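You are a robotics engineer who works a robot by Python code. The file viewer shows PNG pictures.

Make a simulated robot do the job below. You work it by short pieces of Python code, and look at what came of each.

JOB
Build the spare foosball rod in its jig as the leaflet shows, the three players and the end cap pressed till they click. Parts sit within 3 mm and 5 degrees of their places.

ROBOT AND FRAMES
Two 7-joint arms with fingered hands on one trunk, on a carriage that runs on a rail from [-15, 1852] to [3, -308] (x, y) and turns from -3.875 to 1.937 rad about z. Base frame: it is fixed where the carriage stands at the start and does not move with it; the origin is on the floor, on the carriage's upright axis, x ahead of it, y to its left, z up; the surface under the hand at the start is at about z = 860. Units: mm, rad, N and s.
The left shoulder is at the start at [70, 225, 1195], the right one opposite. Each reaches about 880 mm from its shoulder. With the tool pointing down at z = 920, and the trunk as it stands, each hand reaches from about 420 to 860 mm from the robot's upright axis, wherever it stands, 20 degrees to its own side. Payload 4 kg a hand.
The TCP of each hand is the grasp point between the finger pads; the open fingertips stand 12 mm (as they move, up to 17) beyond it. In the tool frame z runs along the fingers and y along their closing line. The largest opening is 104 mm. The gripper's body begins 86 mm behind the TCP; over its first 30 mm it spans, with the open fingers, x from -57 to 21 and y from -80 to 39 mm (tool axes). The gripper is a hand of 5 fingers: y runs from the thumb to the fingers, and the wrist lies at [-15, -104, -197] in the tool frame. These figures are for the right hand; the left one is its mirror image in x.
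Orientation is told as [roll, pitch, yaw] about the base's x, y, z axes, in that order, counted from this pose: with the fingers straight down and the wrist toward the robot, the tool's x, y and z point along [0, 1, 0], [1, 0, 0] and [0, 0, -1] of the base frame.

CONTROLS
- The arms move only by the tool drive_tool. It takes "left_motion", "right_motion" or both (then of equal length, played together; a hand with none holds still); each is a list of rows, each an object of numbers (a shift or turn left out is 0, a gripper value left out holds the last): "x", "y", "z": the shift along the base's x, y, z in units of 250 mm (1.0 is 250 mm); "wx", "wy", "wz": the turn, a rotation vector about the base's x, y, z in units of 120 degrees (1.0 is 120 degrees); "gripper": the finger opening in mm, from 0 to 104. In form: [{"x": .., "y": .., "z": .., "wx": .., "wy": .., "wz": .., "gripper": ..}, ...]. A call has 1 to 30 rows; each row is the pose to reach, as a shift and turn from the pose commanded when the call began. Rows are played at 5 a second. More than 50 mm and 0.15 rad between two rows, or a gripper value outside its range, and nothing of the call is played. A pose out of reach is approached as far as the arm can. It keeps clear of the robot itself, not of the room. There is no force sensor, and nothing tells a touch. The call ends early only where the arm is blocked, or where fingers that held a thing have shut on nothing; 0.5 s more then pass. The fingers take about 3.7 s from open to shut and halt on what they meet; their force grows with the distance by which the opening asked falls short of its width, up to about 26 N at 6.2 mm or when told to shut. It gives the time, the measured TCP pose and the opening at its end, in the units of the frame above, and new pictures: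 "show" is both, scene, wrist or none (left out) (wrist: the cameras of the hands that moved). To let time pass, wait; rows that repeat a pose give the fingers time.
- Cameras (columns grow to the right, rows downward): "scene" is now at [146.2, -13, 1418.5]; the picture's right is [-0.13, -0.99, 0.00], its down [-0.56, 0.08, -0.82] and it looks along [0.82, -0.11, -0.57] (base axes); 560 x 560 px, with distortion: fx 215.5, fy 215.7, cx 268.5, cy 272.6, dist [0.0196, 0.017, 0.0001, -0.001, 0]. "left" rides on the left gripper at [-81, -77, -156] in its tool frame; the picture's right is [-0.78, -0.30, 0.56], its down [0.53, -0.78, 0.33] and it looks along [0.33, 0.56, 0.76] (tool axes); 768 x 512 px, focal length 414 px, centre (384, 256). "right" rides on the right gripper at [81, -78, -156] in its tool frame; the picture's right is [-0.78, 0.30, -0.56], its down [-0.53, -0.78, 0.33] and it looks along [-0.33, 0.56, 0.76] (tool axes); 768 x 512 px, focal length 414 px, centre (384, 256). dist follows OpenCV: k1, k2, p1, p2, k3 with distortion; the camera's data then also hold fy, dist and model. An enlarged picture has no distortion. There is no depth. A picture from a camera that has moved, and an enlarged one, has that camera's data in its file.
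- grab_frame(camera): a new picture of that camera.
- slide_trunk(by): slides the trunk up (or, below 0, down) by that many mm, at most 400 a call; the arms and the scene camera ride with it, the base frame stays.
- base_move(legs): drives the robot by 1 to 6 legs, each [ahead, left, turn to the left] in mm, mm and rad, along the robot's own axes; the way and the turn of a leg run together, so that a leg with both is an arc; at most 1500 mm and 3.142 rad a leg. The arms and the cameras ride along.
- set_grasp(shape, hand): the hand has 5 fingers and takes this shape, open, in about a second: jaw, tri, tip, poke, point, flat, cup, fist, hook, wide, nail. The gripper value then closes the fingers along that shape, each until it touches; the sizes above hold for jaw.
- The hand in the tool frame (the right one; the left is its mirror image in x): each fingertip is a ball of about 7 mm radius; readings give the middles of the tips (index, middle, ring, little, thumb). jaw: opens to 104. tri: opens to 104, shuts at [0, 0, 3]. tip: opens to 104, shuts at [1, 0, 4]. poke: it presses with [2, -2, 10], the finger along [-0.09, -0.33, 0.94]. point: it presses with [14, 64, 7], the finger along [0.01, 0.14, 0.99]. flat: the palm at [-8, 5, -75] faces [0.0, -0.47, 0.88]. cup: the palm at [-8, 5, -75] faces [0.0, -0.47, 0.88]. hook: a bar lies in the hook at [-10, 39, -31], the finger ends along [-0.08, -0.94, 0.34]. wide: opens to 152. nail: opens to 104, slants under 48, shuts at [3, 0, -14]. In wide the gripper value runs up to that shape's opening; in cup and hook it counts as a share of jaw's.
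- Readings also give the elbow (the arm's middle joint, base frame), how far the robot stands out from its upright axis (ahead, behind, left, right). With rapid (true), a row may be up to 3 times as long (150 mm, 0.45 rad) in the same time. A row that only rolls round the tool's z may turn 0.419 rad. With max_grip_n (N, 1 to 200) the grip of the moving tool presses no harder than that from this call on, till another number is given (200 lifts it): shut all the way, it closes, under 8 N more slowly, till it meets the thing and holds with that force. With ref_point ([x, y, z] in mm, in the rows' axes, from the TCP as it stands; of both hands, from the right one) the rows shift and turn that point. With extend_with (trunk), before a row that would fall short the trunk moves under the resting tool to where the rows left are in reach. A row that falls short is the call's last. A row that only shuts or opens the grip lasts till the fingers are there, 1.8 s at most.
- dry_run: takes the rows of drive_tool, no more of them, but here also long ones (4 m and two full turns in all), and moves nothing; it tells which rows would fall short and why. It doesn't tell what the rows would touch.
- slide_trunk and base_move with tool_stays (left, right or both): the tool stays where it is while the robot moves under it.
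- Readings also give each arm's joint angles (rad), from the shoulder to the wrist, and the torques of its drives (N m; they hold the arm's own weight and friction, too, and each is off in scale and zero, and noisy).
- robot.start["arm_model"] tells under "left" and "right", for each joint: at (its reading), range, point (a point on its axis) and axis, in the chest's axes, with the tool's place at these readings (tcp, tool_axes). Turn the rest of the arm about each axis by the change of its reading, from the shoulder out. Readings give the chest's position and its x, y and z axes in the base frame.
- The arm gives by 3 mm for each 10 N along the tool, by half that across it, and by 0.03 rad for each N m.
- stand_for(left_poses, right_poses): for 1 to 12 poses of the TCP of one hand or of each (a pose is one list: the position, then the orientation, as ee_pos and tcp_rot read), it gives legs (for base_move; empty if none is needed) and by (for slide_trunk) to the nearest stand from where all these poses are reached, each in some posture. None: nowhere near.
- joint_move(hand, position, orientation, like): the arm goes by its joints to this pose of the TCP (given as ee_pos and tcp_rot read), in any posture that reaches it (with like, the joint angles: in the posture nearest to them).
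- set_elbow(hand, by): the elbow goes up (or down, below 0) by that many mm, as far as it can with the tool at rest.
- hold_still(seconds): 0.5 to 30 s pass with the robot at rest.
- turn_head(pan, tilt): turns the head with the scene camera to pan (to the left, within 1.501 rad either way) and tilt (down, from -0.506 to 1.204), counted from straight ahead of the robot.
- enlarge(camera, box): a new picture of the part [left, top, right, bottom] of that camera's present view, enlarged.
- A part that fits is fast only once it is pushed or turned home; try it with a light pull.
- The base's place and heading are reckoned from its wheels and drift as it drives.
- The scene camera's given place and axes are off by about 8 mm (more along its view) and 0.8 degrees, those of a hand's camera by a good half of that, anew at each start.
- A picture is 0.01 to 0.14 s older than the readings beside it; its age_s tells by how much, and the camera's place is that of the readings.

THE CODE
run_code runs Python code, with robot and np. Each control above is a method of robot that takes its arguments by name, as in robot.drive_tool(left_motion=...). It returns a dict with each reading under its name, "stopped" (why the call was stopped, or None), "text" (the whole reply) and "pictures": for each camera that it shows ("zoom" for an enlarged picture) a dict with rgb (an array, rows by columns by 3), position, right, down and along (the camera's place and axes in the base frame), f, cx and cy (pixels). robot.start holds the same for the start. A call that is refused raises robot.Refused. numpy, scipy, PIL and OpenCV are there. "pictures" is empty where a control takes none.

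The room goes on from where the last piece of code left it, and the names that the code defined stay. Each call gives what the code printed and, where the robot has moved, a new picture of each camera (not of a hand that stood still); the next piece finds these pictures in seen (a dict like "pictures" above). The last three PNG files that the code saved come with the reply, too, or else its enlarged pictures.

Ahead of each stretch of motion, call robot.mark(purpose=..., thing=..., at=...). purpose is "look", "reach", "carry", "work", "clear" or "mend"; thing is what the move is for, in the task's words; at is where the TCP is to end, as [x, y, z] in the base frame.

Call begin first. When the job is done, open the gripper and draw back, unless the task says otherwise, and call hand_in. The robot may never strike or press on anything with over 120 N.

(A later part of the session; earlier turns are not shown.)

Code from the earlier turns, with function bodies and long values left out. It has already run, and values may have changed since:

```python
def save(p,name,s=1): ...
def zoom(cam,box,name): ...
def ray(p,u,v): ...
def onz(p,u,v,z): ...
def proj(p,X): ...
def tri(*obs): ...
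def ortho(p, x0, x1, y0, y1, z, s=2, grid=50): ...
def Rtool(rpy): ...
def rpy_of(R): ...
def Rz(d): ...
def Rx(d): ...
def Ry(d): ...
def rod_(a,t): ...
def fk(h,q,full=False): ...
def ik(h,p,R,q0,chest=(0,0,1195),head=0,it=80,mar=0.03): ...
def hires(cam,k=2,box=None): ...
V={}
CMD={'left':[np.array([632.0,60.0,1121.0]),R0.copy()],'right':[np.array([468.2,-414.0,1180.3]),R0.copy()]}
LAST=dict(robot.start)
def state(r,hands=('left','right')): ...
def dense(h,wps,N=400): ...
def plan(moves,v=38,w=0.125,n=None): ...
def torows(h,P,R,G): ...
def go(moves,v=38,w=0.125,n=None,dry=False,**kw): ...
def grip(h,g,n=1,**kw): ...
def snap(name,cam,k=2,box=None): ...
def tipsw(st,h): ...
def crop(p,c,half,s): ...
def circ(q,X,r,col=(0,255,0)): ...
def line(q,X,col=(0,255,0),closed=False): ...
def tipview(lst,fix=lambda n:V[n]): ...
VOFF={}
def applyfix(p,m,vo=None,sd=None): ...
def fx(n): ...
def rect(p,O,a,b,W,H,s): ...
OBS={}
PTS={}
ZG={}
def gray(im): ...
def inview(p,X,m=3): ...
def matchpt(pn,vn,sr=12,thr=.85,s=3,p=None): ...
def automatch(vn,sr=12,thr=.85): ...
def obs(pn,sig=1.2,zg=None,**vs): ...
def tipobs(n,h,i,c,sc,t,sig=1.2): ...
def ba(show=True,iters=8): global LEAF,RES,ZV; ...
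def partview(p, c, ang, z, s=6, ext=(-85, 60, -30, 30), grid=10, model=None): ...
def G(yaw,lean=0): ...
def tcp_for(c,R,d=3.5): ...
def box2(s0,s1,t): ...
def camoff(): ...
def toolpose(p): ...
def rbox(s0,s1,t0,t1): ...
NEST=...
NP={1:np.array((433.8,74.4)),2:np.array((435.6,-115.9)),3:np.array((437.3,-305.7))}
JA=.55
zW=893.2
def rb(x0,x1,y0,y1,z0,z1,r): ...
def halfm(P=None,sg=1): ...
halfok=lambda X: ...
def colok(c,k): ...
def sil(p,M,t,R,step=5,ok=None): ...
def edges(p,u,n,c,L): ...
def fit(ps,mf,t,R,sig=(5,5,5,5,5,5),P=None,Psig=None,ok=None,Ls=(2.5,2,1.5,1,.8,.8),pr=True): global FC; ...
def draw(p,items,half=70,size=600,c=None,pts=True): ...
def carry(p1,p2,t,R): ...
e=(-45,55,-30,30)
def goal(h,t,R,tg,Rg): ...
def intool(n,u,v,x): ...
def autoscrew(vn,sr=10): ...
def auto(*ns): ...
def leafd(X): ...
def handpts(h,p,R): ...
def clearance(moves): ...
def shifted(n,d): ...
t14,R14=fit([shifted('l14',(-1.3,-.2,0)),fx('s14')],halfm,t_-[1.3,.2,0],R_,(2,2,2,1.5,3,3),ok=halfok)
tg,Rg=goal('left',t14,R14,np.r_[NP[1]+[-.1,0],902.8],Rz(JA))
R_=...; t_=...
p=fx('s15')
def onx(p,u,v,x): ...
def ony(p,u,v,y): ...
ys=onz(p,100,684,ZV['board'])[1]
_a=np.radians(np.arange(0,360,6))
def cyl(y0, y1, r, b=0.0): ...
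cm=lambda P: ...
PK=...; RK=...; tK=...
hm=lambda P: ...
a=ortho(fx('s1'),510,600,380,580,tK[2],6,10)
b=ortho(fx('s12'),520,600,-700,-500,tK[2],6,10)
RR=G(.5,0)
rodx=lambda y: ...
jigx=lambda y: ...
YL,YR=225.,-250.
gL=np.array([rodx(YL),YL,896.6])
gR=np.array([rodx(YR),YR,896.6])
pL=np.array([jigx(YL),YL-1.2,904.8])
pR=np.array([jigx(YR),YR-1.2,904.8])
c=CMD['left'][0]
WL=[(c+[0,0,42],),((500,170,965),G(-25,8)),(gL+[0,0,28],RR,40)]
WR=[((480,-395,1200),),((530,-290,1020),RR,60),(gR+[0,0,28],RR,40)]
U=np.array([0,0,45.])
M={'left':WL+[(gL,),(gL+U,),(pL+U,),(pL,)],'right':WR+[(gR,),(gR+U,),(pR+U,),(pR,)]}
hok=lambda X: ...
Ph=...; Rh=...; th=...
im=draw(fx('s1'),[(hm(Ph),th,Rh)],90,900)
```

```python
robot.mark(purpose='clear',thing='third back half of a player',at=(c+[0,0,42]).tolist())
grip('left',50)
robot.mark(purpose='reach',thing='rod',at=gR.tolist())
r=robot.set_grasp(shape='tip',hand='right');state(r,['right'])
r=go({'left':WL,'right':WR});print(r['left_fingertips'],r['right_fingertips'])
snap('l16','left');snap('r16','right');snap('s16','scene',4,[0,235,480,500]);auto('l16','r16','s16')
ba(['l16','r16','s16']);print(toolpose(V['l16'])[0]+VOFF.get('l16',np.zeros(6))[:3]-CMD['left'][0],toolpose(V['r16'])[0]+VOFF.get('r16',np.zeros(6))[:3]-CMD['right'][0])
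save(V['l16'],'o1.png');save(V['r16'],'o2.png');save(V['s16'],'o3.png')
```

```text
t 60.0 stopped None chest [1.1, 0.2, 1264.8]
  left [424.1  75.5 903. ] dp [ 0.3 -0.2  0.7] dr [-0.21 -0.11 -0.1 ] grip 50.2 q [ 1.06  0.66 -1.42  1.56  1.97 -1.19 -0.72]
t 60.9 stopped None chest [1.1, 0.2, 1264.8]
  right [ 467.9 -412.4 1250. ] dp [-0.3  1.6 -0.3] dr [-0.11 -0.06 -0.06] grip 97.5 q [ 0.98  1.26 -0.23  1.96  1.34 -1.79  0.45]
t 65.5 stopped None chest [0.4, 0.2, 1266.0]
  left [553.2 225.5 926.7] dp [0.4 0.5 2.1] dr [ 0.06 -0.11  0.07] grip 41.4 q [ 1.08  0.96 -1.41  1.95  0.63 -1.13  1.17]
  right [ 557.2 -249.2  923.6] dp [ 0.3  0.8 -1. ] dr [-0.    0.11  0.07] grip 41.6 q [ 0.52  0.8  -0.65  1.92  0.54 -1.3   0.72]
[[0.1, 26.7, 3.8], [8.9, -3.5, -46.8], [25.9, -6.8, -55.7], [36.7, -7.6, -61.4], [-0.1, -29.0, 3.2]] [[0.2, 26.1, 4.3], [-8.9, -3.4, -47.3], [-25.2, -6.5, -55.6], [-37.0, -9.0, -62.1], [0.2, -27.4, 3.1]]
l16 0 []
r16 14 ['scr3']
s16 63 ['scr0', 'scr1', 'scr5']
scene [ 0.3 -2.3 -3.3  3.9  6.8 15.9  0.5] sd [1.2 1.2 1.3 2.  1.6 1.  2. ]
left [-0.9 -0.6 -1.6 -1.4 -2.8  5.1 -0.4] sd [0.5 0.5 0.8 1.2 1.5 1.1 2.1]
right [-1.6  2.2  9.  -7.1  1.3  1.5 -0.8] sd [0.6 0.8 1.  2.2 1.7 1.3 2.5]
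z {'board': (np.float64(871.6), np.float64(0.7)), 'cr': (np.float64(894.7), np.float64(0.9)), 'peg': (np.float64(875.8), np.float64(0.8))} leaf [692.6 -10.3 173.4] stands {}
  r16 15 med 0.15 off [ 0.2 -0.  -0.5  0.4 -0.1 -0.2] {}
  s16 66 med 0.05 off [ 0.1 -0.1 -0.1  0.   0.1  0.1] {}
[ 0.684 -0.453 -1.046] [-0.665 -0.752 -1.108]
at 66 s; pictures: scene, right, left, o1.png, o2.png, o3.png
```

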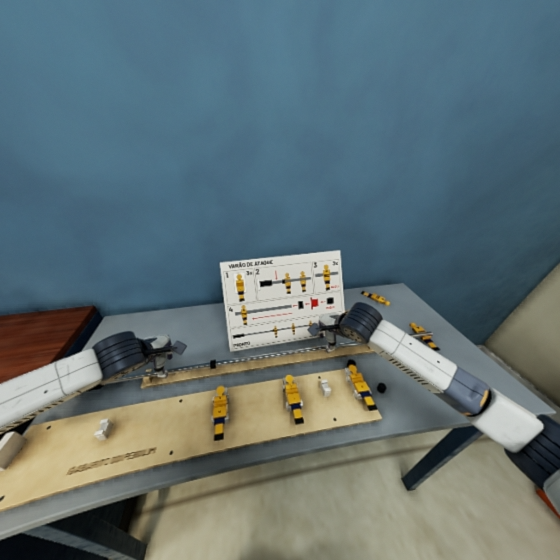

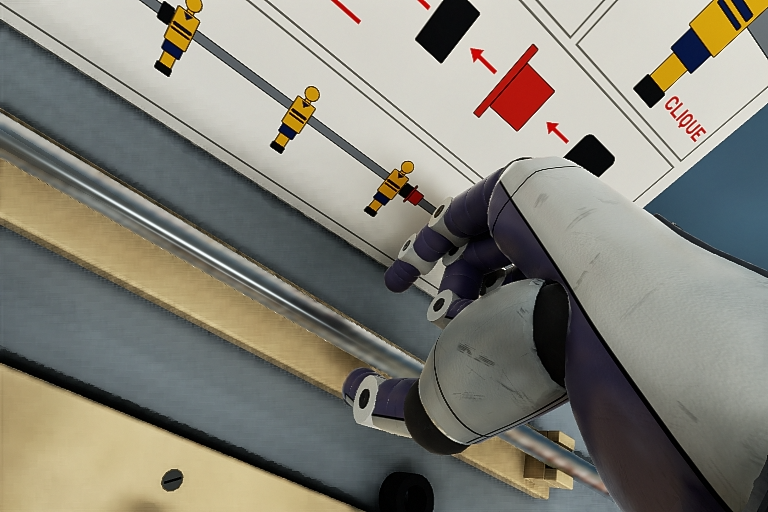

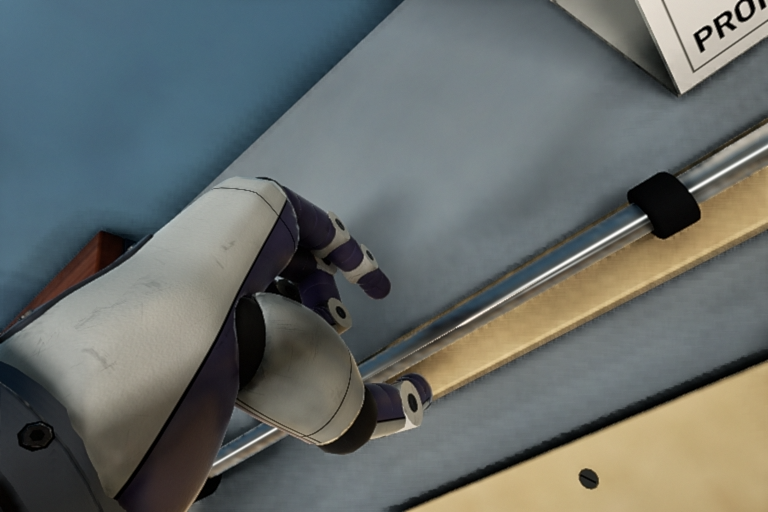

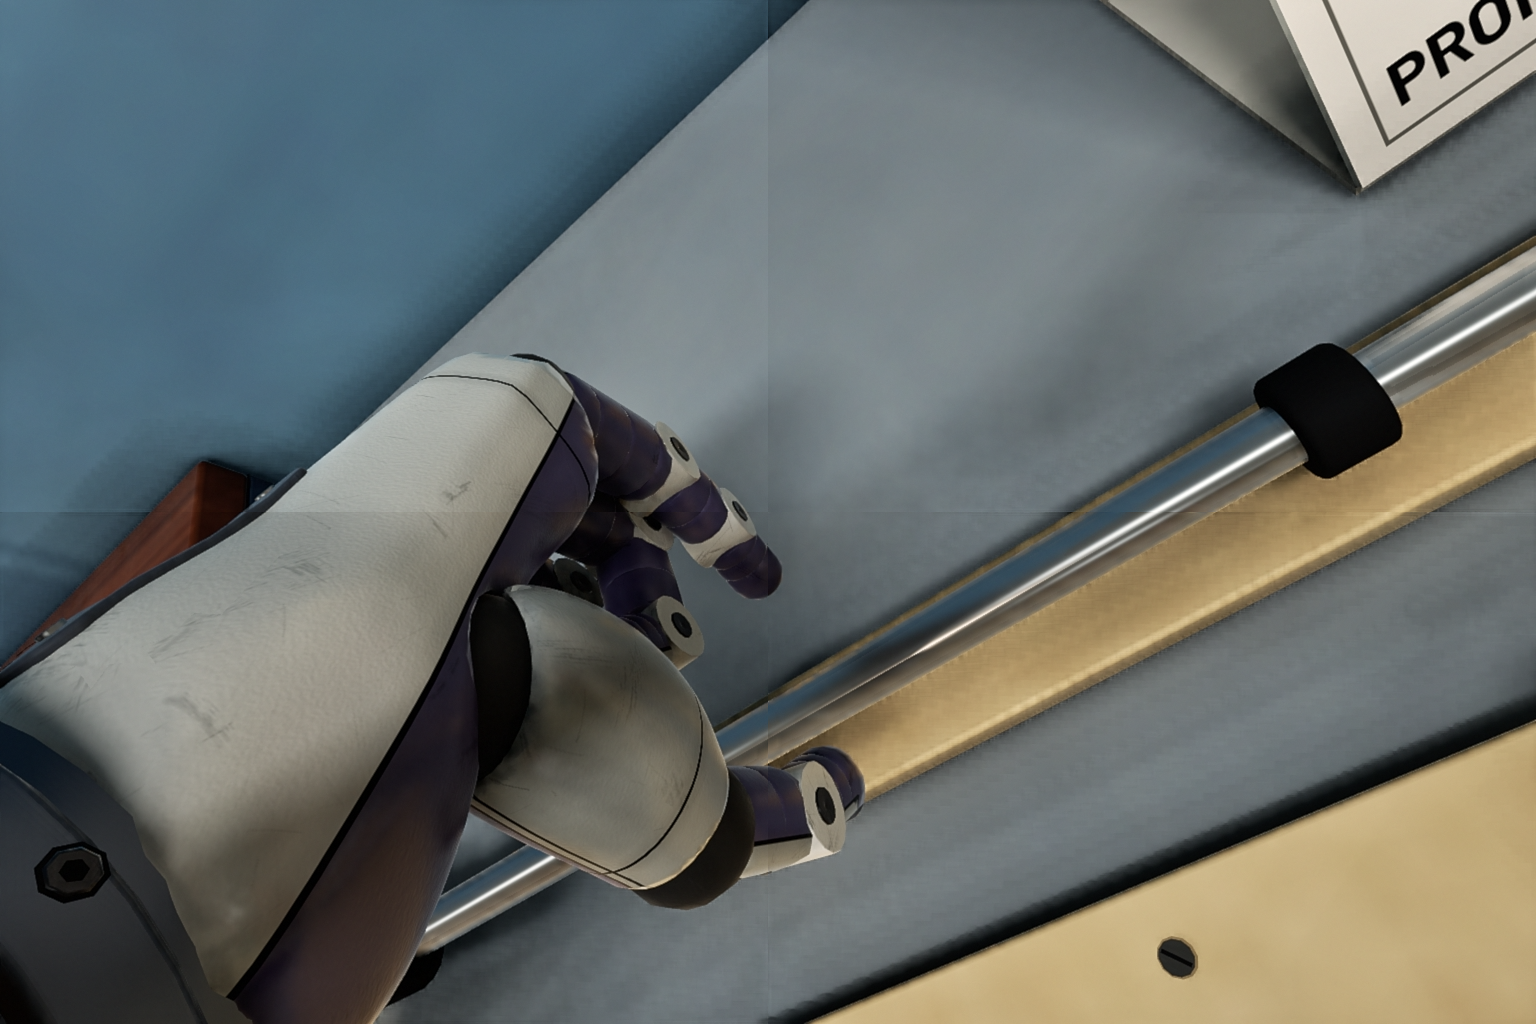

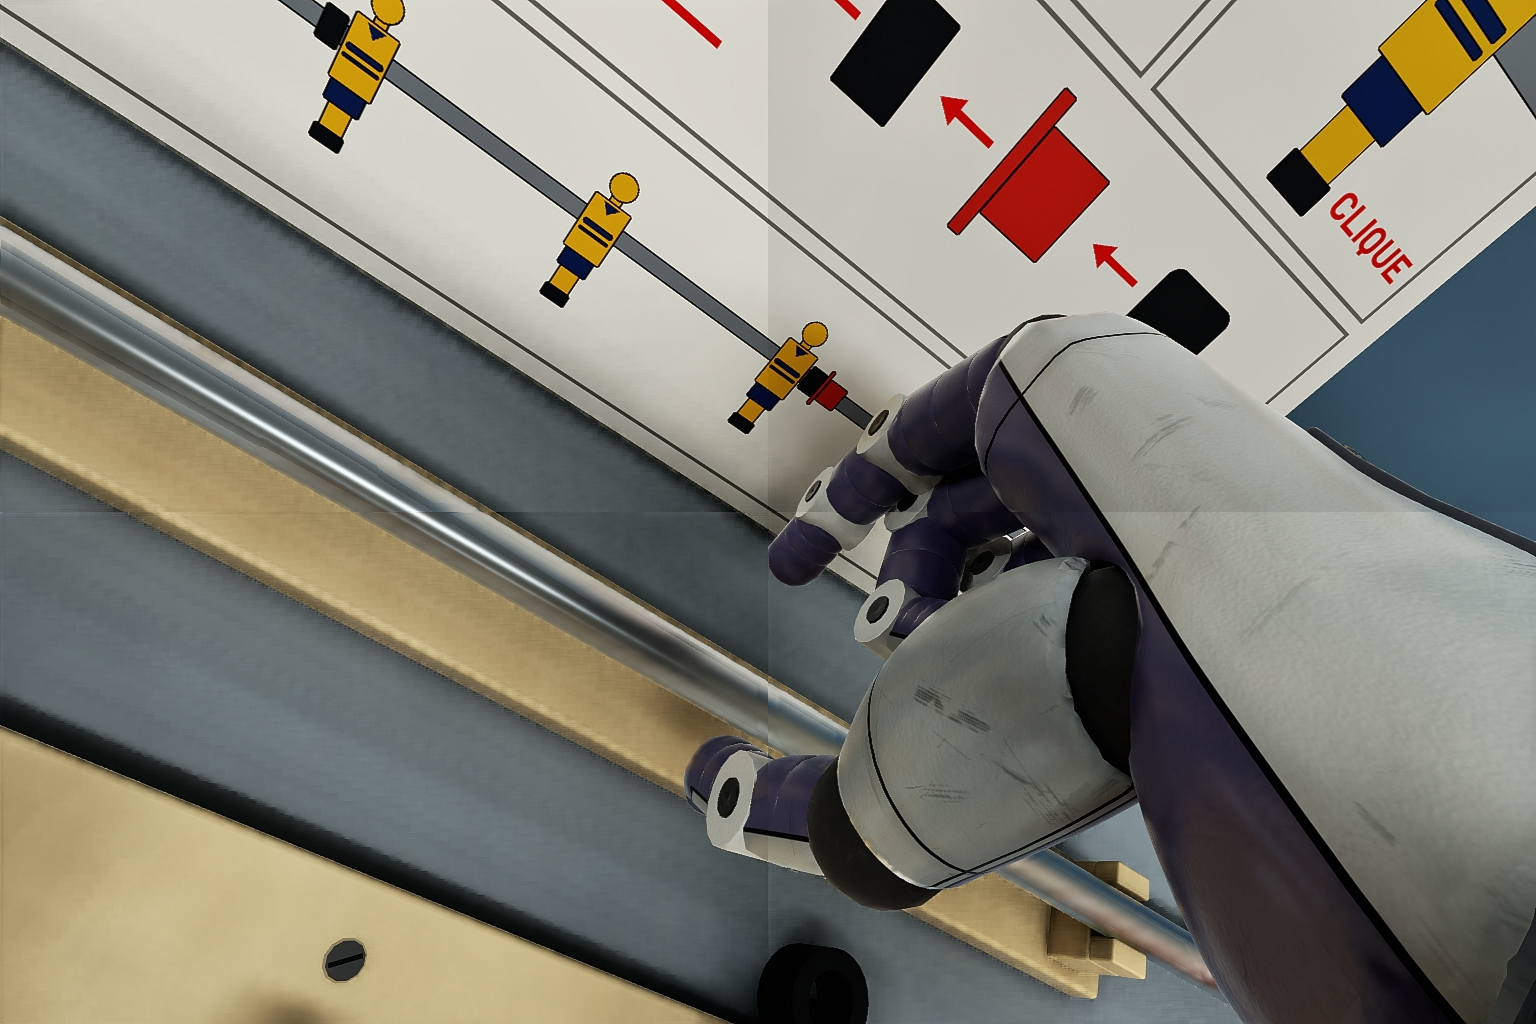

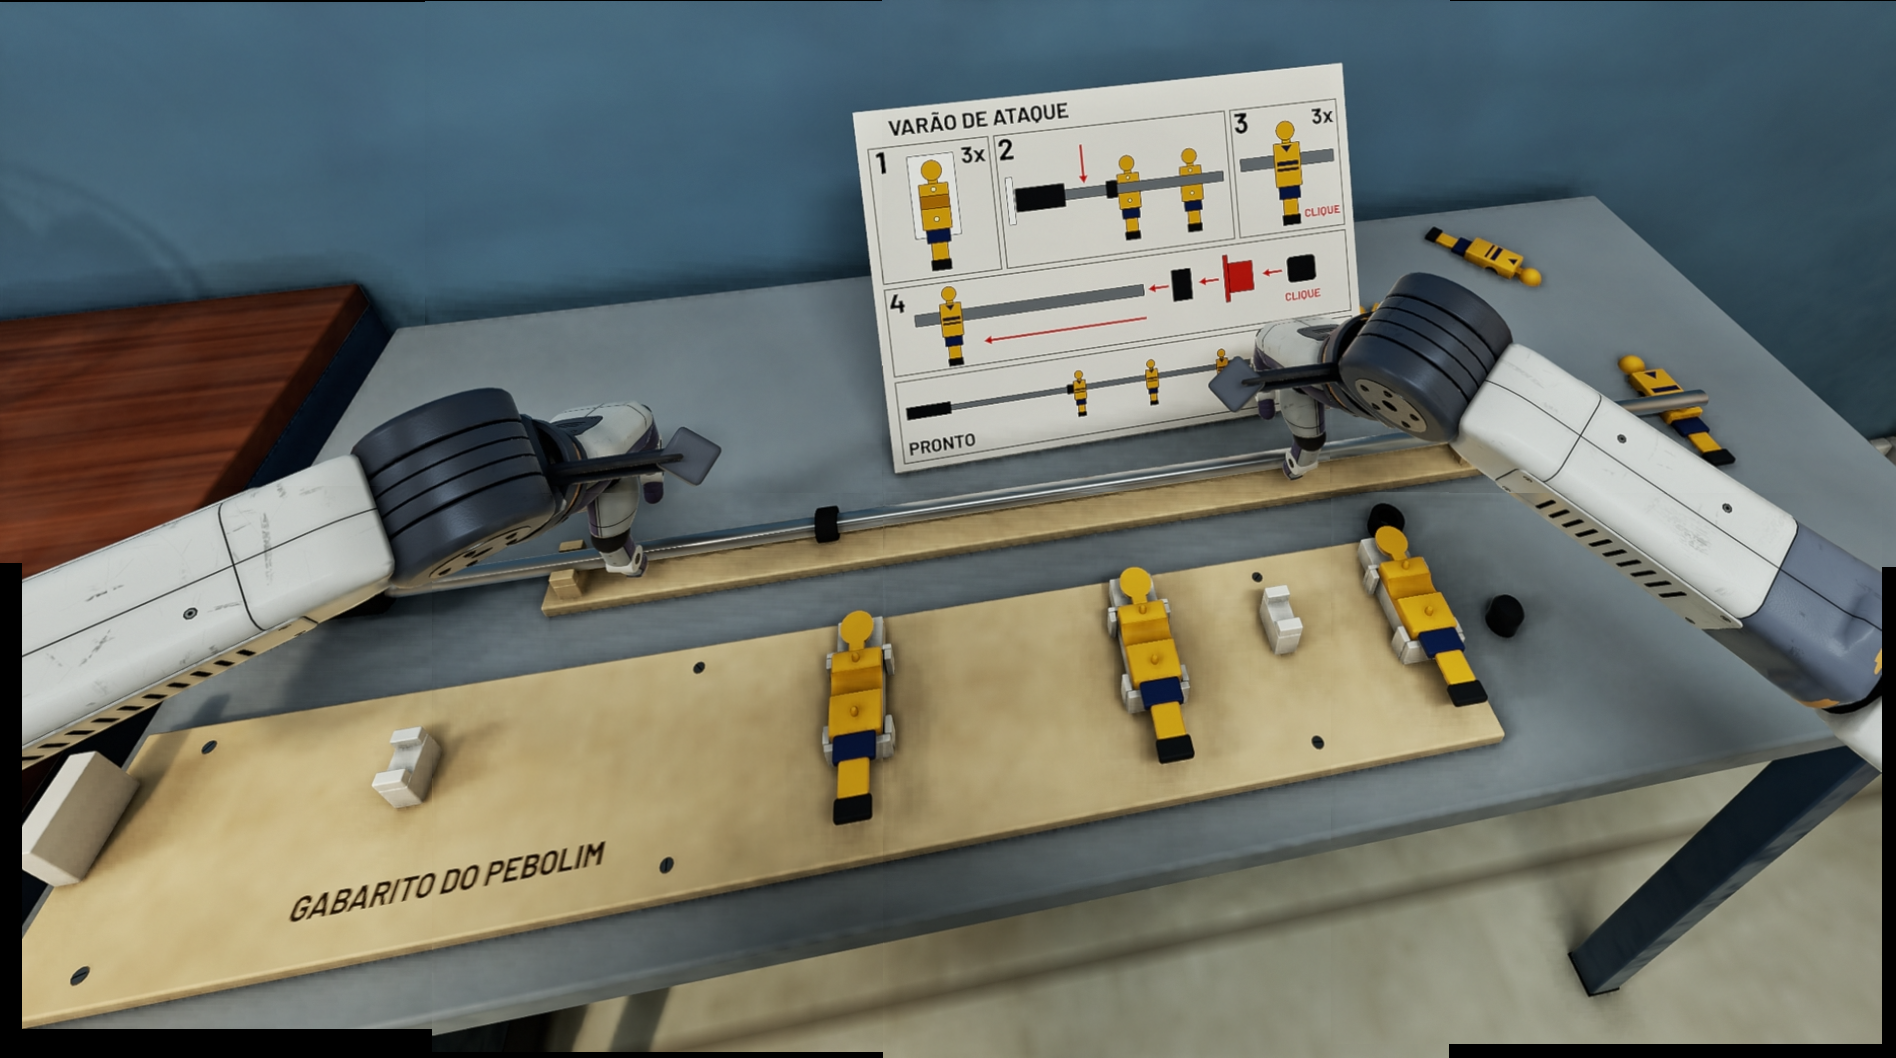

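```python
obs('scr2',l16=(1177,957));snap('s16b','scene',6,[0,345,400,500]);V['s16b']['grp']='s16';auto('s16b');ba(['l16','s16b'])
HB={}
for i in(1,2,3): HB[i]=fit([fx('s16b')],halfm,np.r_[NP[i],903.2],Rz(JA),(2,2,.05,.1,.1,3),ok=halfok)
p=fx('s16');print('stop',onz(p,80,882,871.6),onz(p,139,785,871.6),[ony(p,*uv,514.3) for uv in((50,849),(101,753))])
print(fit([fx('l16'),fx('s16')],cm,tK,RK,(3,5,3,.1,.1,.1),PK,[.5,.5])[2])
r=go({'left':[(gL+[0,0,.3],RR,28)],'right':[(gR+[0,0,.8],RR,28)]},v=12)
r=grip(['left','right'],0,max_grip_n=200);print(r['left_fingertips'],r['right_fingertips'])
if min(r['left_grip_width'],r['right_grip_width'])>8:
    robot.mark(purpose='carry',thing='rod',at=pR.tolist())
    r=go({h:[(CMD[h][0]+[0,0,7],)] for h in CMD},v=5);print(r['left_fingertips'],r['right_fingertips'])
snap('l17','left');snap('r17','right');snap('s17','scene',4,[0,235,480,500]);auto('l17','r17','s17')
save(np.hstack([crop(V['l17'],(800,660),250,1.6)['rgb'],crop(V['r17'],(750,660),250,1.6)['rgb']]),'o1.png');save(V['s17'],'o2.png')
```

```text
s16b 6 ['scr2', 'scr3', 'scr4', 'scr0', 'scr1', 'scr5']
scene [ 0.3 -2.3 -3.2  4.   6.8 16.   0.5] sd [1.2 1.2 1.3 1.9 1.6 0.9 2. ]
left [-0.9 -0.6 -1.7 -1.4 -2.8  5.1 -0.4] sd [0.5 0.4 0.7 1.2 1.5 1.1 2.1]
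right [-1.6  2.2  9.1 -7.1  1.3  1.6 -0.8] sd [0.6 0.8 1.  2.2 1.6 1.3 2.5]
z {'board': (np.float64(871.6), np.float64(0.7)), 'cr': (np.float64(894.7), np.float64(0.9)), 'peg': (np.float64(875.8), np.float64(0.8))} leaf [692.7 -10.3 173.3] stands {}
  l16 1 med 0.09 off [-0.2  0.   0.   0.   0.2  0. ] {}
  s16b 12 med 0.18 off [ 0.1 -0.1 -0.1 -0.   0.   0.1] {}
pos [433.12  74.74 903.2 ] rpy [-0.    0.02  0.29] sd [0.1  0.08 0.05 0.1  0.09 0.11] n 192 rms 0.59
pos [ 434.91 -115.99  903.2 ] rpy [0.   0.01 0.36] sd [0.11 0.09 0.05 0.1  0.1  0.11] n 199 rms 0.51
pos [ 437.17 -305.73  903.2 ] rpy [-0.    0.01  0.15] sd [0.1  0.1  0.05 0.1  0.1  0.14] n 200 rms 0.49
stop [406.2   514.551 871.6  ] [454.696 514.836 871.6  ] [array([411.386, 514.3  , 904.628]), array([456.19 , 514.3  , 912.258])]
pos [552.87 100.71 894.6 ] rpy [ 0.   -0.    0.45] sd [0.33 0.17 0.76 0.1  0.1  0.1 ] n 94 rms 0.62
[14.545 12.266]
t 67.0 stopped None chest [0.4, 0.3, 1266.0]
  left [553.  226.  896.3] dp [ 0.2  1.  -0.6] dr [ 0.06 -0.11 -0.04] grip 28.7 q [ 1.03  0.94 -1.42  1.91  0.57 -1.09  1.18]
  right [ 558.3 -250.4  896.9] dp [ 1.4 -0.4 -0.5] dr [0.   0.   0.07] grip 27.5 q [ 0.48  0.79 -0.67  1.88  0.5  -1.24  0.72]
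t 69.6 stopped None chest [2.0, 0.7, 1265.4]
  left [553.2 224.1 897.3] dp [ 0.4 -0.9  0.4] dr [ 0.06 -0.06  0.07] grip 6.1 q [ 1.03  0.94 -1.42  1.9   0.57 -1.09  1.18]
  right [ 557.1 -249.6  896.6] dp [ 0.2  0.4 -0.8] dr [0.   0.   0.07] grip 6.5 q [ 0.48  0.79 -0.67  1.88  0.5  -1.24  0.72]
[[-1.7, 10.2, 4.7], [8.8, -2.1, -58.4], [24.8, -6.1, -64.8], [37.1, -5.7, -69.4], [1.1, -12.1, 1.7]] [[1.4, 8.5, 4.3], [-8.9, -2.5, -58.8], [-24.9, -5.6, -64.6], [-37.2, -6.2, -70.9], [0.8, -13.0, 2.4]]
l17 0 []
r17 10 []
s17 64 ['scr0', 'scr1', 'scr5']
at 70 s; pictures: scene, right, left, o1.png, o2.png
```

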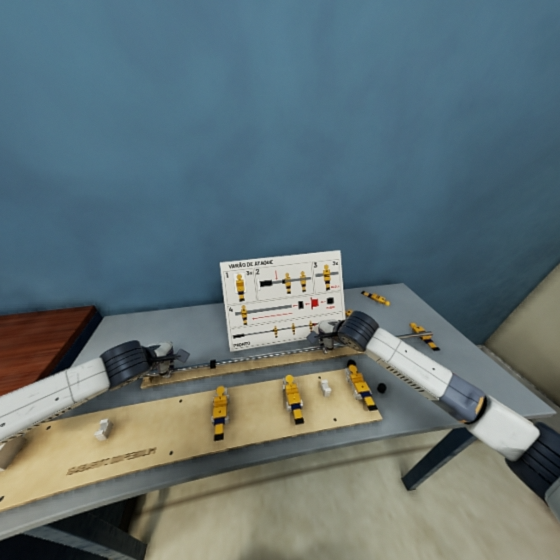

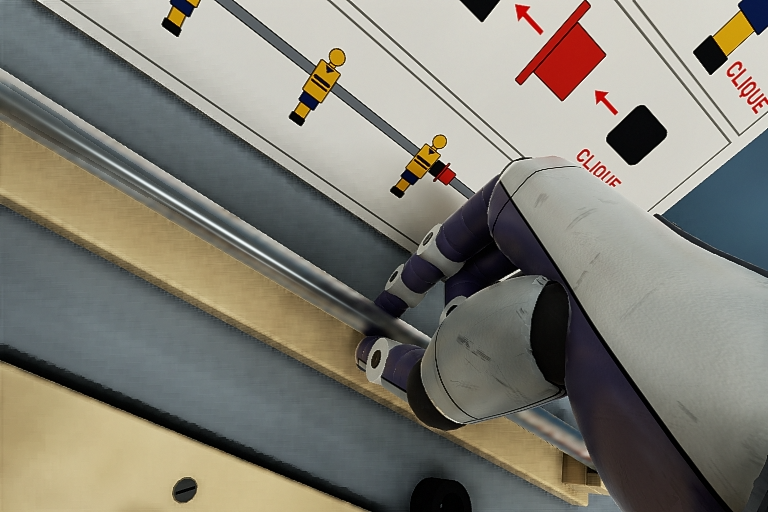

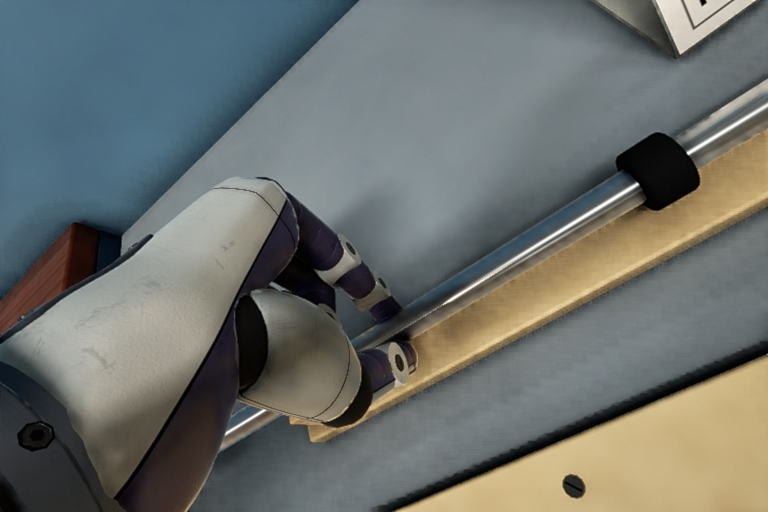

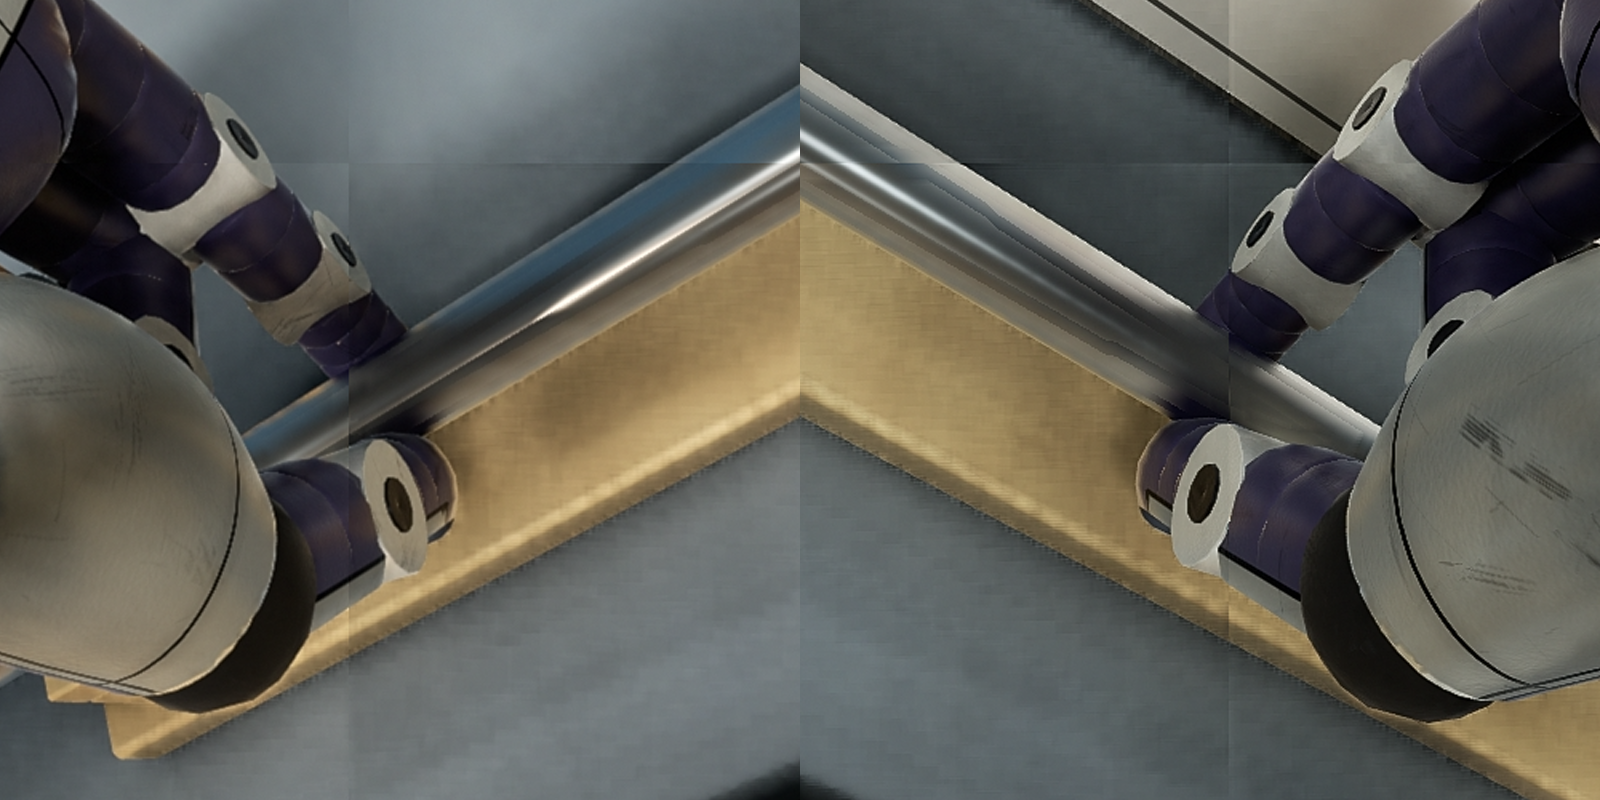

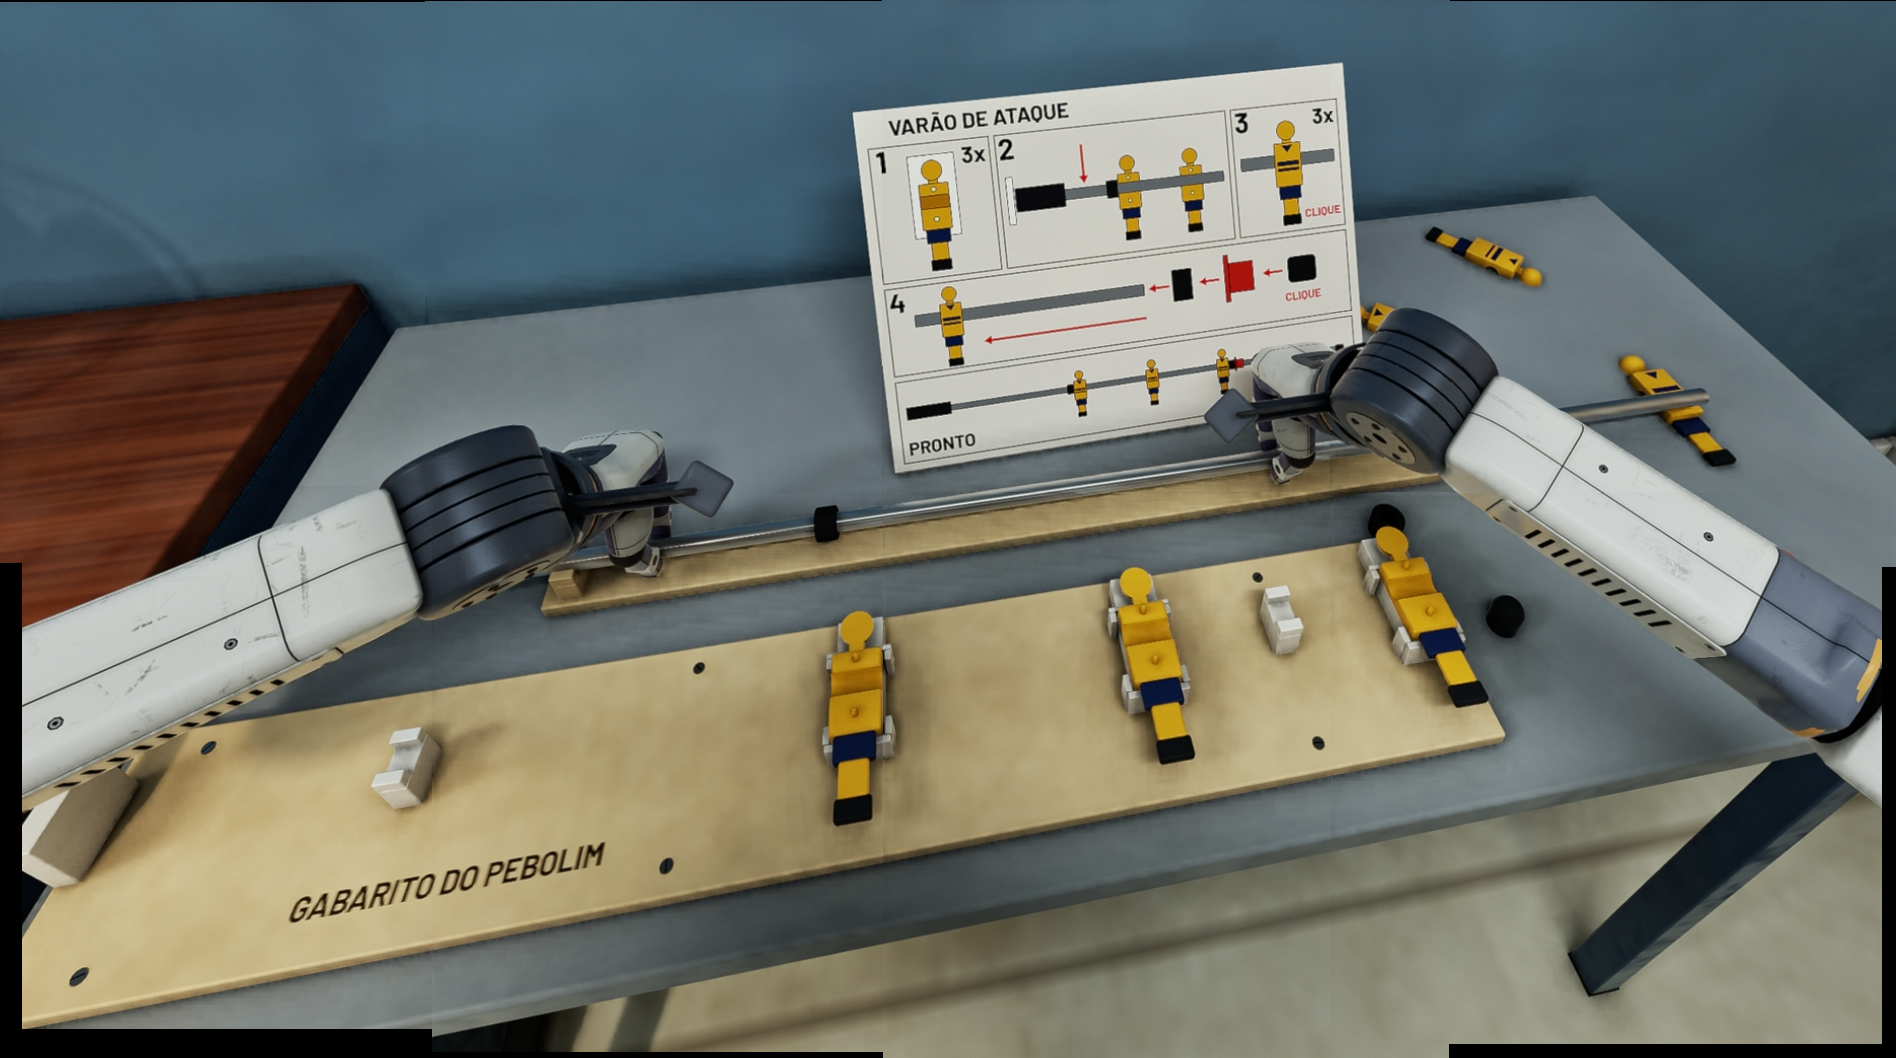

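```python
robot.mark(purpose='carry',thing='rod',at=pR.tolist())
r=go({h:[(CMD[h][0]+[0,0,8],)] for h in CMD},v=5);print(r['left_fingertips'],r['right_fingertips'])
snap('l18','left');snap('r18','right');snap('s18','scene',4,[0,235,480,500]);auto('l18','r18','s18')
cm0=lambda:cm(PK)
fit([fx('l17'),fx('s17')],cm0,tK,RK,(3,5,3,.1,.1,.1));k18=fit([fx('l18'),fx('s18')],cm0,tK+[0,0,6],RK,(3,5,3,.1,.1,.1))
save(np.hstack([crop(V['l18'],(800,660),250,1.6)['rgb'],crop(V['r18'],(750,660),250,1.6)['rgb']]),'o1.png')
```

```text
t 70.9 stopped None chest [0.9, -0.3, 1265.4]
  left [553.2 224.9 904.8] dp [ 0.4 -0.1 -0.1] dr [ 0.06 -0.06 -0.04] grip 6.0 q [ 1.07  0.95 -1.45  1.92  0.59 -1.1   1.19]
  right [ 559.  -249.3  904.4] dp [ 2.1  0.7 -1. ] dr [0.   0.   0.07] grip 6.5 q [ 0.5   0.79 -0.66  1.89  0.51 -1.26  0.72]
[[-1.7, 10.2, 4.7], [9.0, -2.9, -59.5], [25.3, -4.8, -65.1], [37.1, -5.7, -69.4], [0.3, -11.7, 2.1]] [[1.4, 8.5, 4.3], [-8.0, -3.1, -59.2], [-24.7, -4.4, -66.6], [-37.2, -6.2, -70.9], [0.8, -13.0, 2.4]]
l18 0 []
r18 12 []
s18 64 ['scr0', 'scr1', 'scr5']
pos [554.72 100.7  897.06] rpy [ 0.01 -0.    0.45] sd [0.31 0.19 0.61 0.1  0.1  0.1 ] n 79 rms 0.67
pos [553.33 101.23 904.97] rpy [0.01 0.   0.45] sd [0.27 0.17 0.51 0.1  0.1  0.1 ] n 96 rms 0.64
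at 71 s; pictures: scene, right, left, o1.png
```

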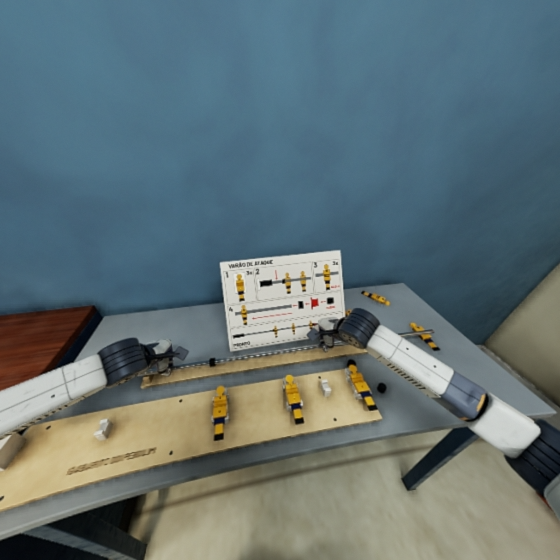

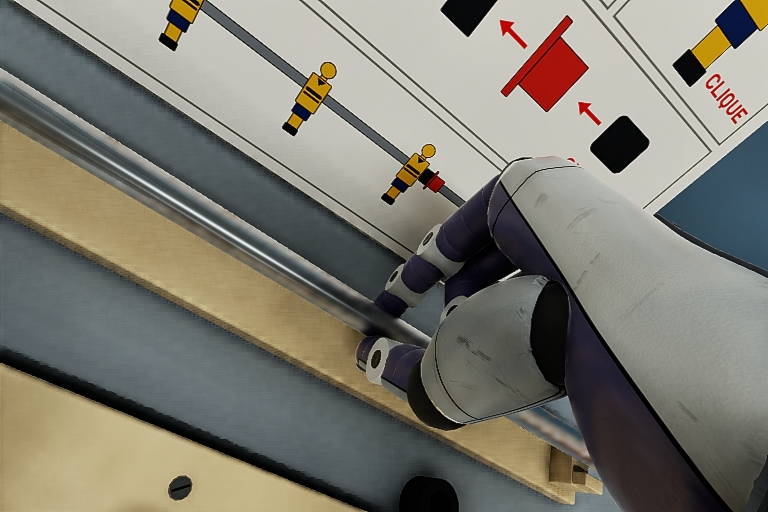

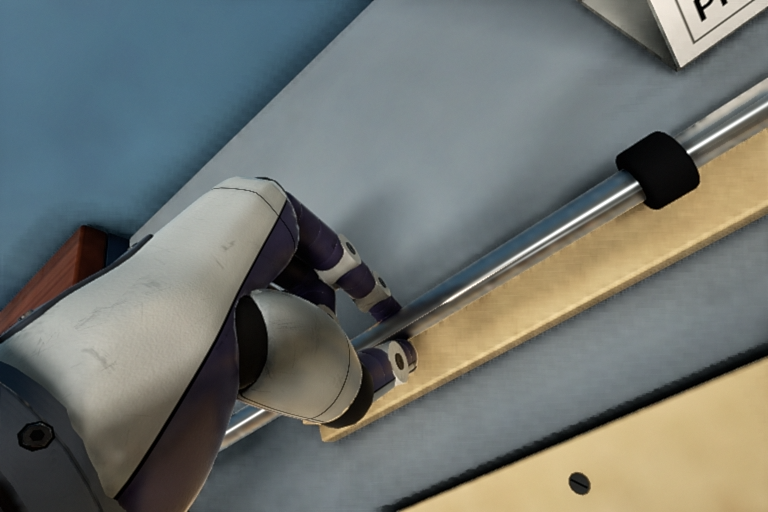

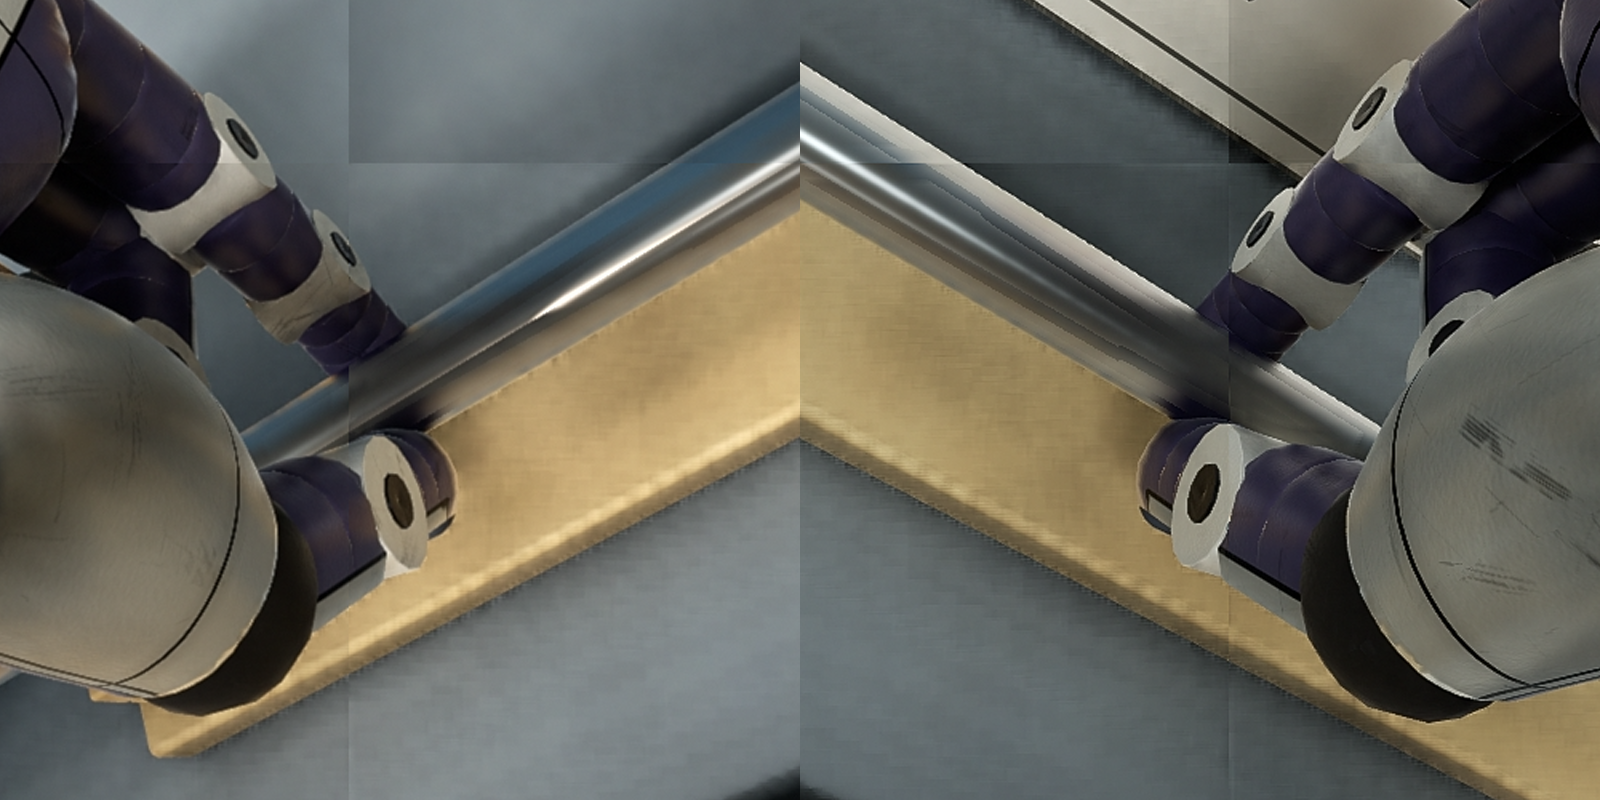

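```python
hl=np.array([jigx(YL)+.3,YL-4.5,920.]);hr=np.array([jigx(YR)+.5,YR-4.5,920.5])
r=go({h:[(CMD[h][0]+[-2,0,22],),((CMD[h][0]+e_)/2*[1,1,0]+[0,0,e_[2]+20],),(e_+[2,0,12],),(e_,)] for h,e_ in(('left',hl),('right',hr))},v=16)
snap('l19','left');snap('r19','right');snap('s19','scene',4,[0,235,540,500]);auto('l19','r19','s19')
save(V['l19'],'o1.png');save(V['r19'],'o2.png');save(V['s19'],'o3.png',.9)
```

```text
t 74.2 stopped None chest [0.7, -0.3, 1265.3]
  left [432.8 218.7 920.8] dp [ 0.1 -1.8  0.8] dr [ 0.06 -0.06 -0.04] grip 6.0 q [ 0.97  1.13 -1.48  2.34  0.43 -1.25  1.39]
  right [ 439.9 -256.2  919.3] dp [ 2.6 -1.7 -1.2] dr [0.   0.   0.07] grip 6.1 q [ 0.22  1.04 -0.59  2.3   0.46 -1.29  0.95]
l19 1 ['scr2', 'scr1']
r19 7 ['scr3']
s19 64 ['scr2', 'scr3', 'scr1']
at 74 s; pictures: scene, right, left, o1.png, o2.png, o3.png
```

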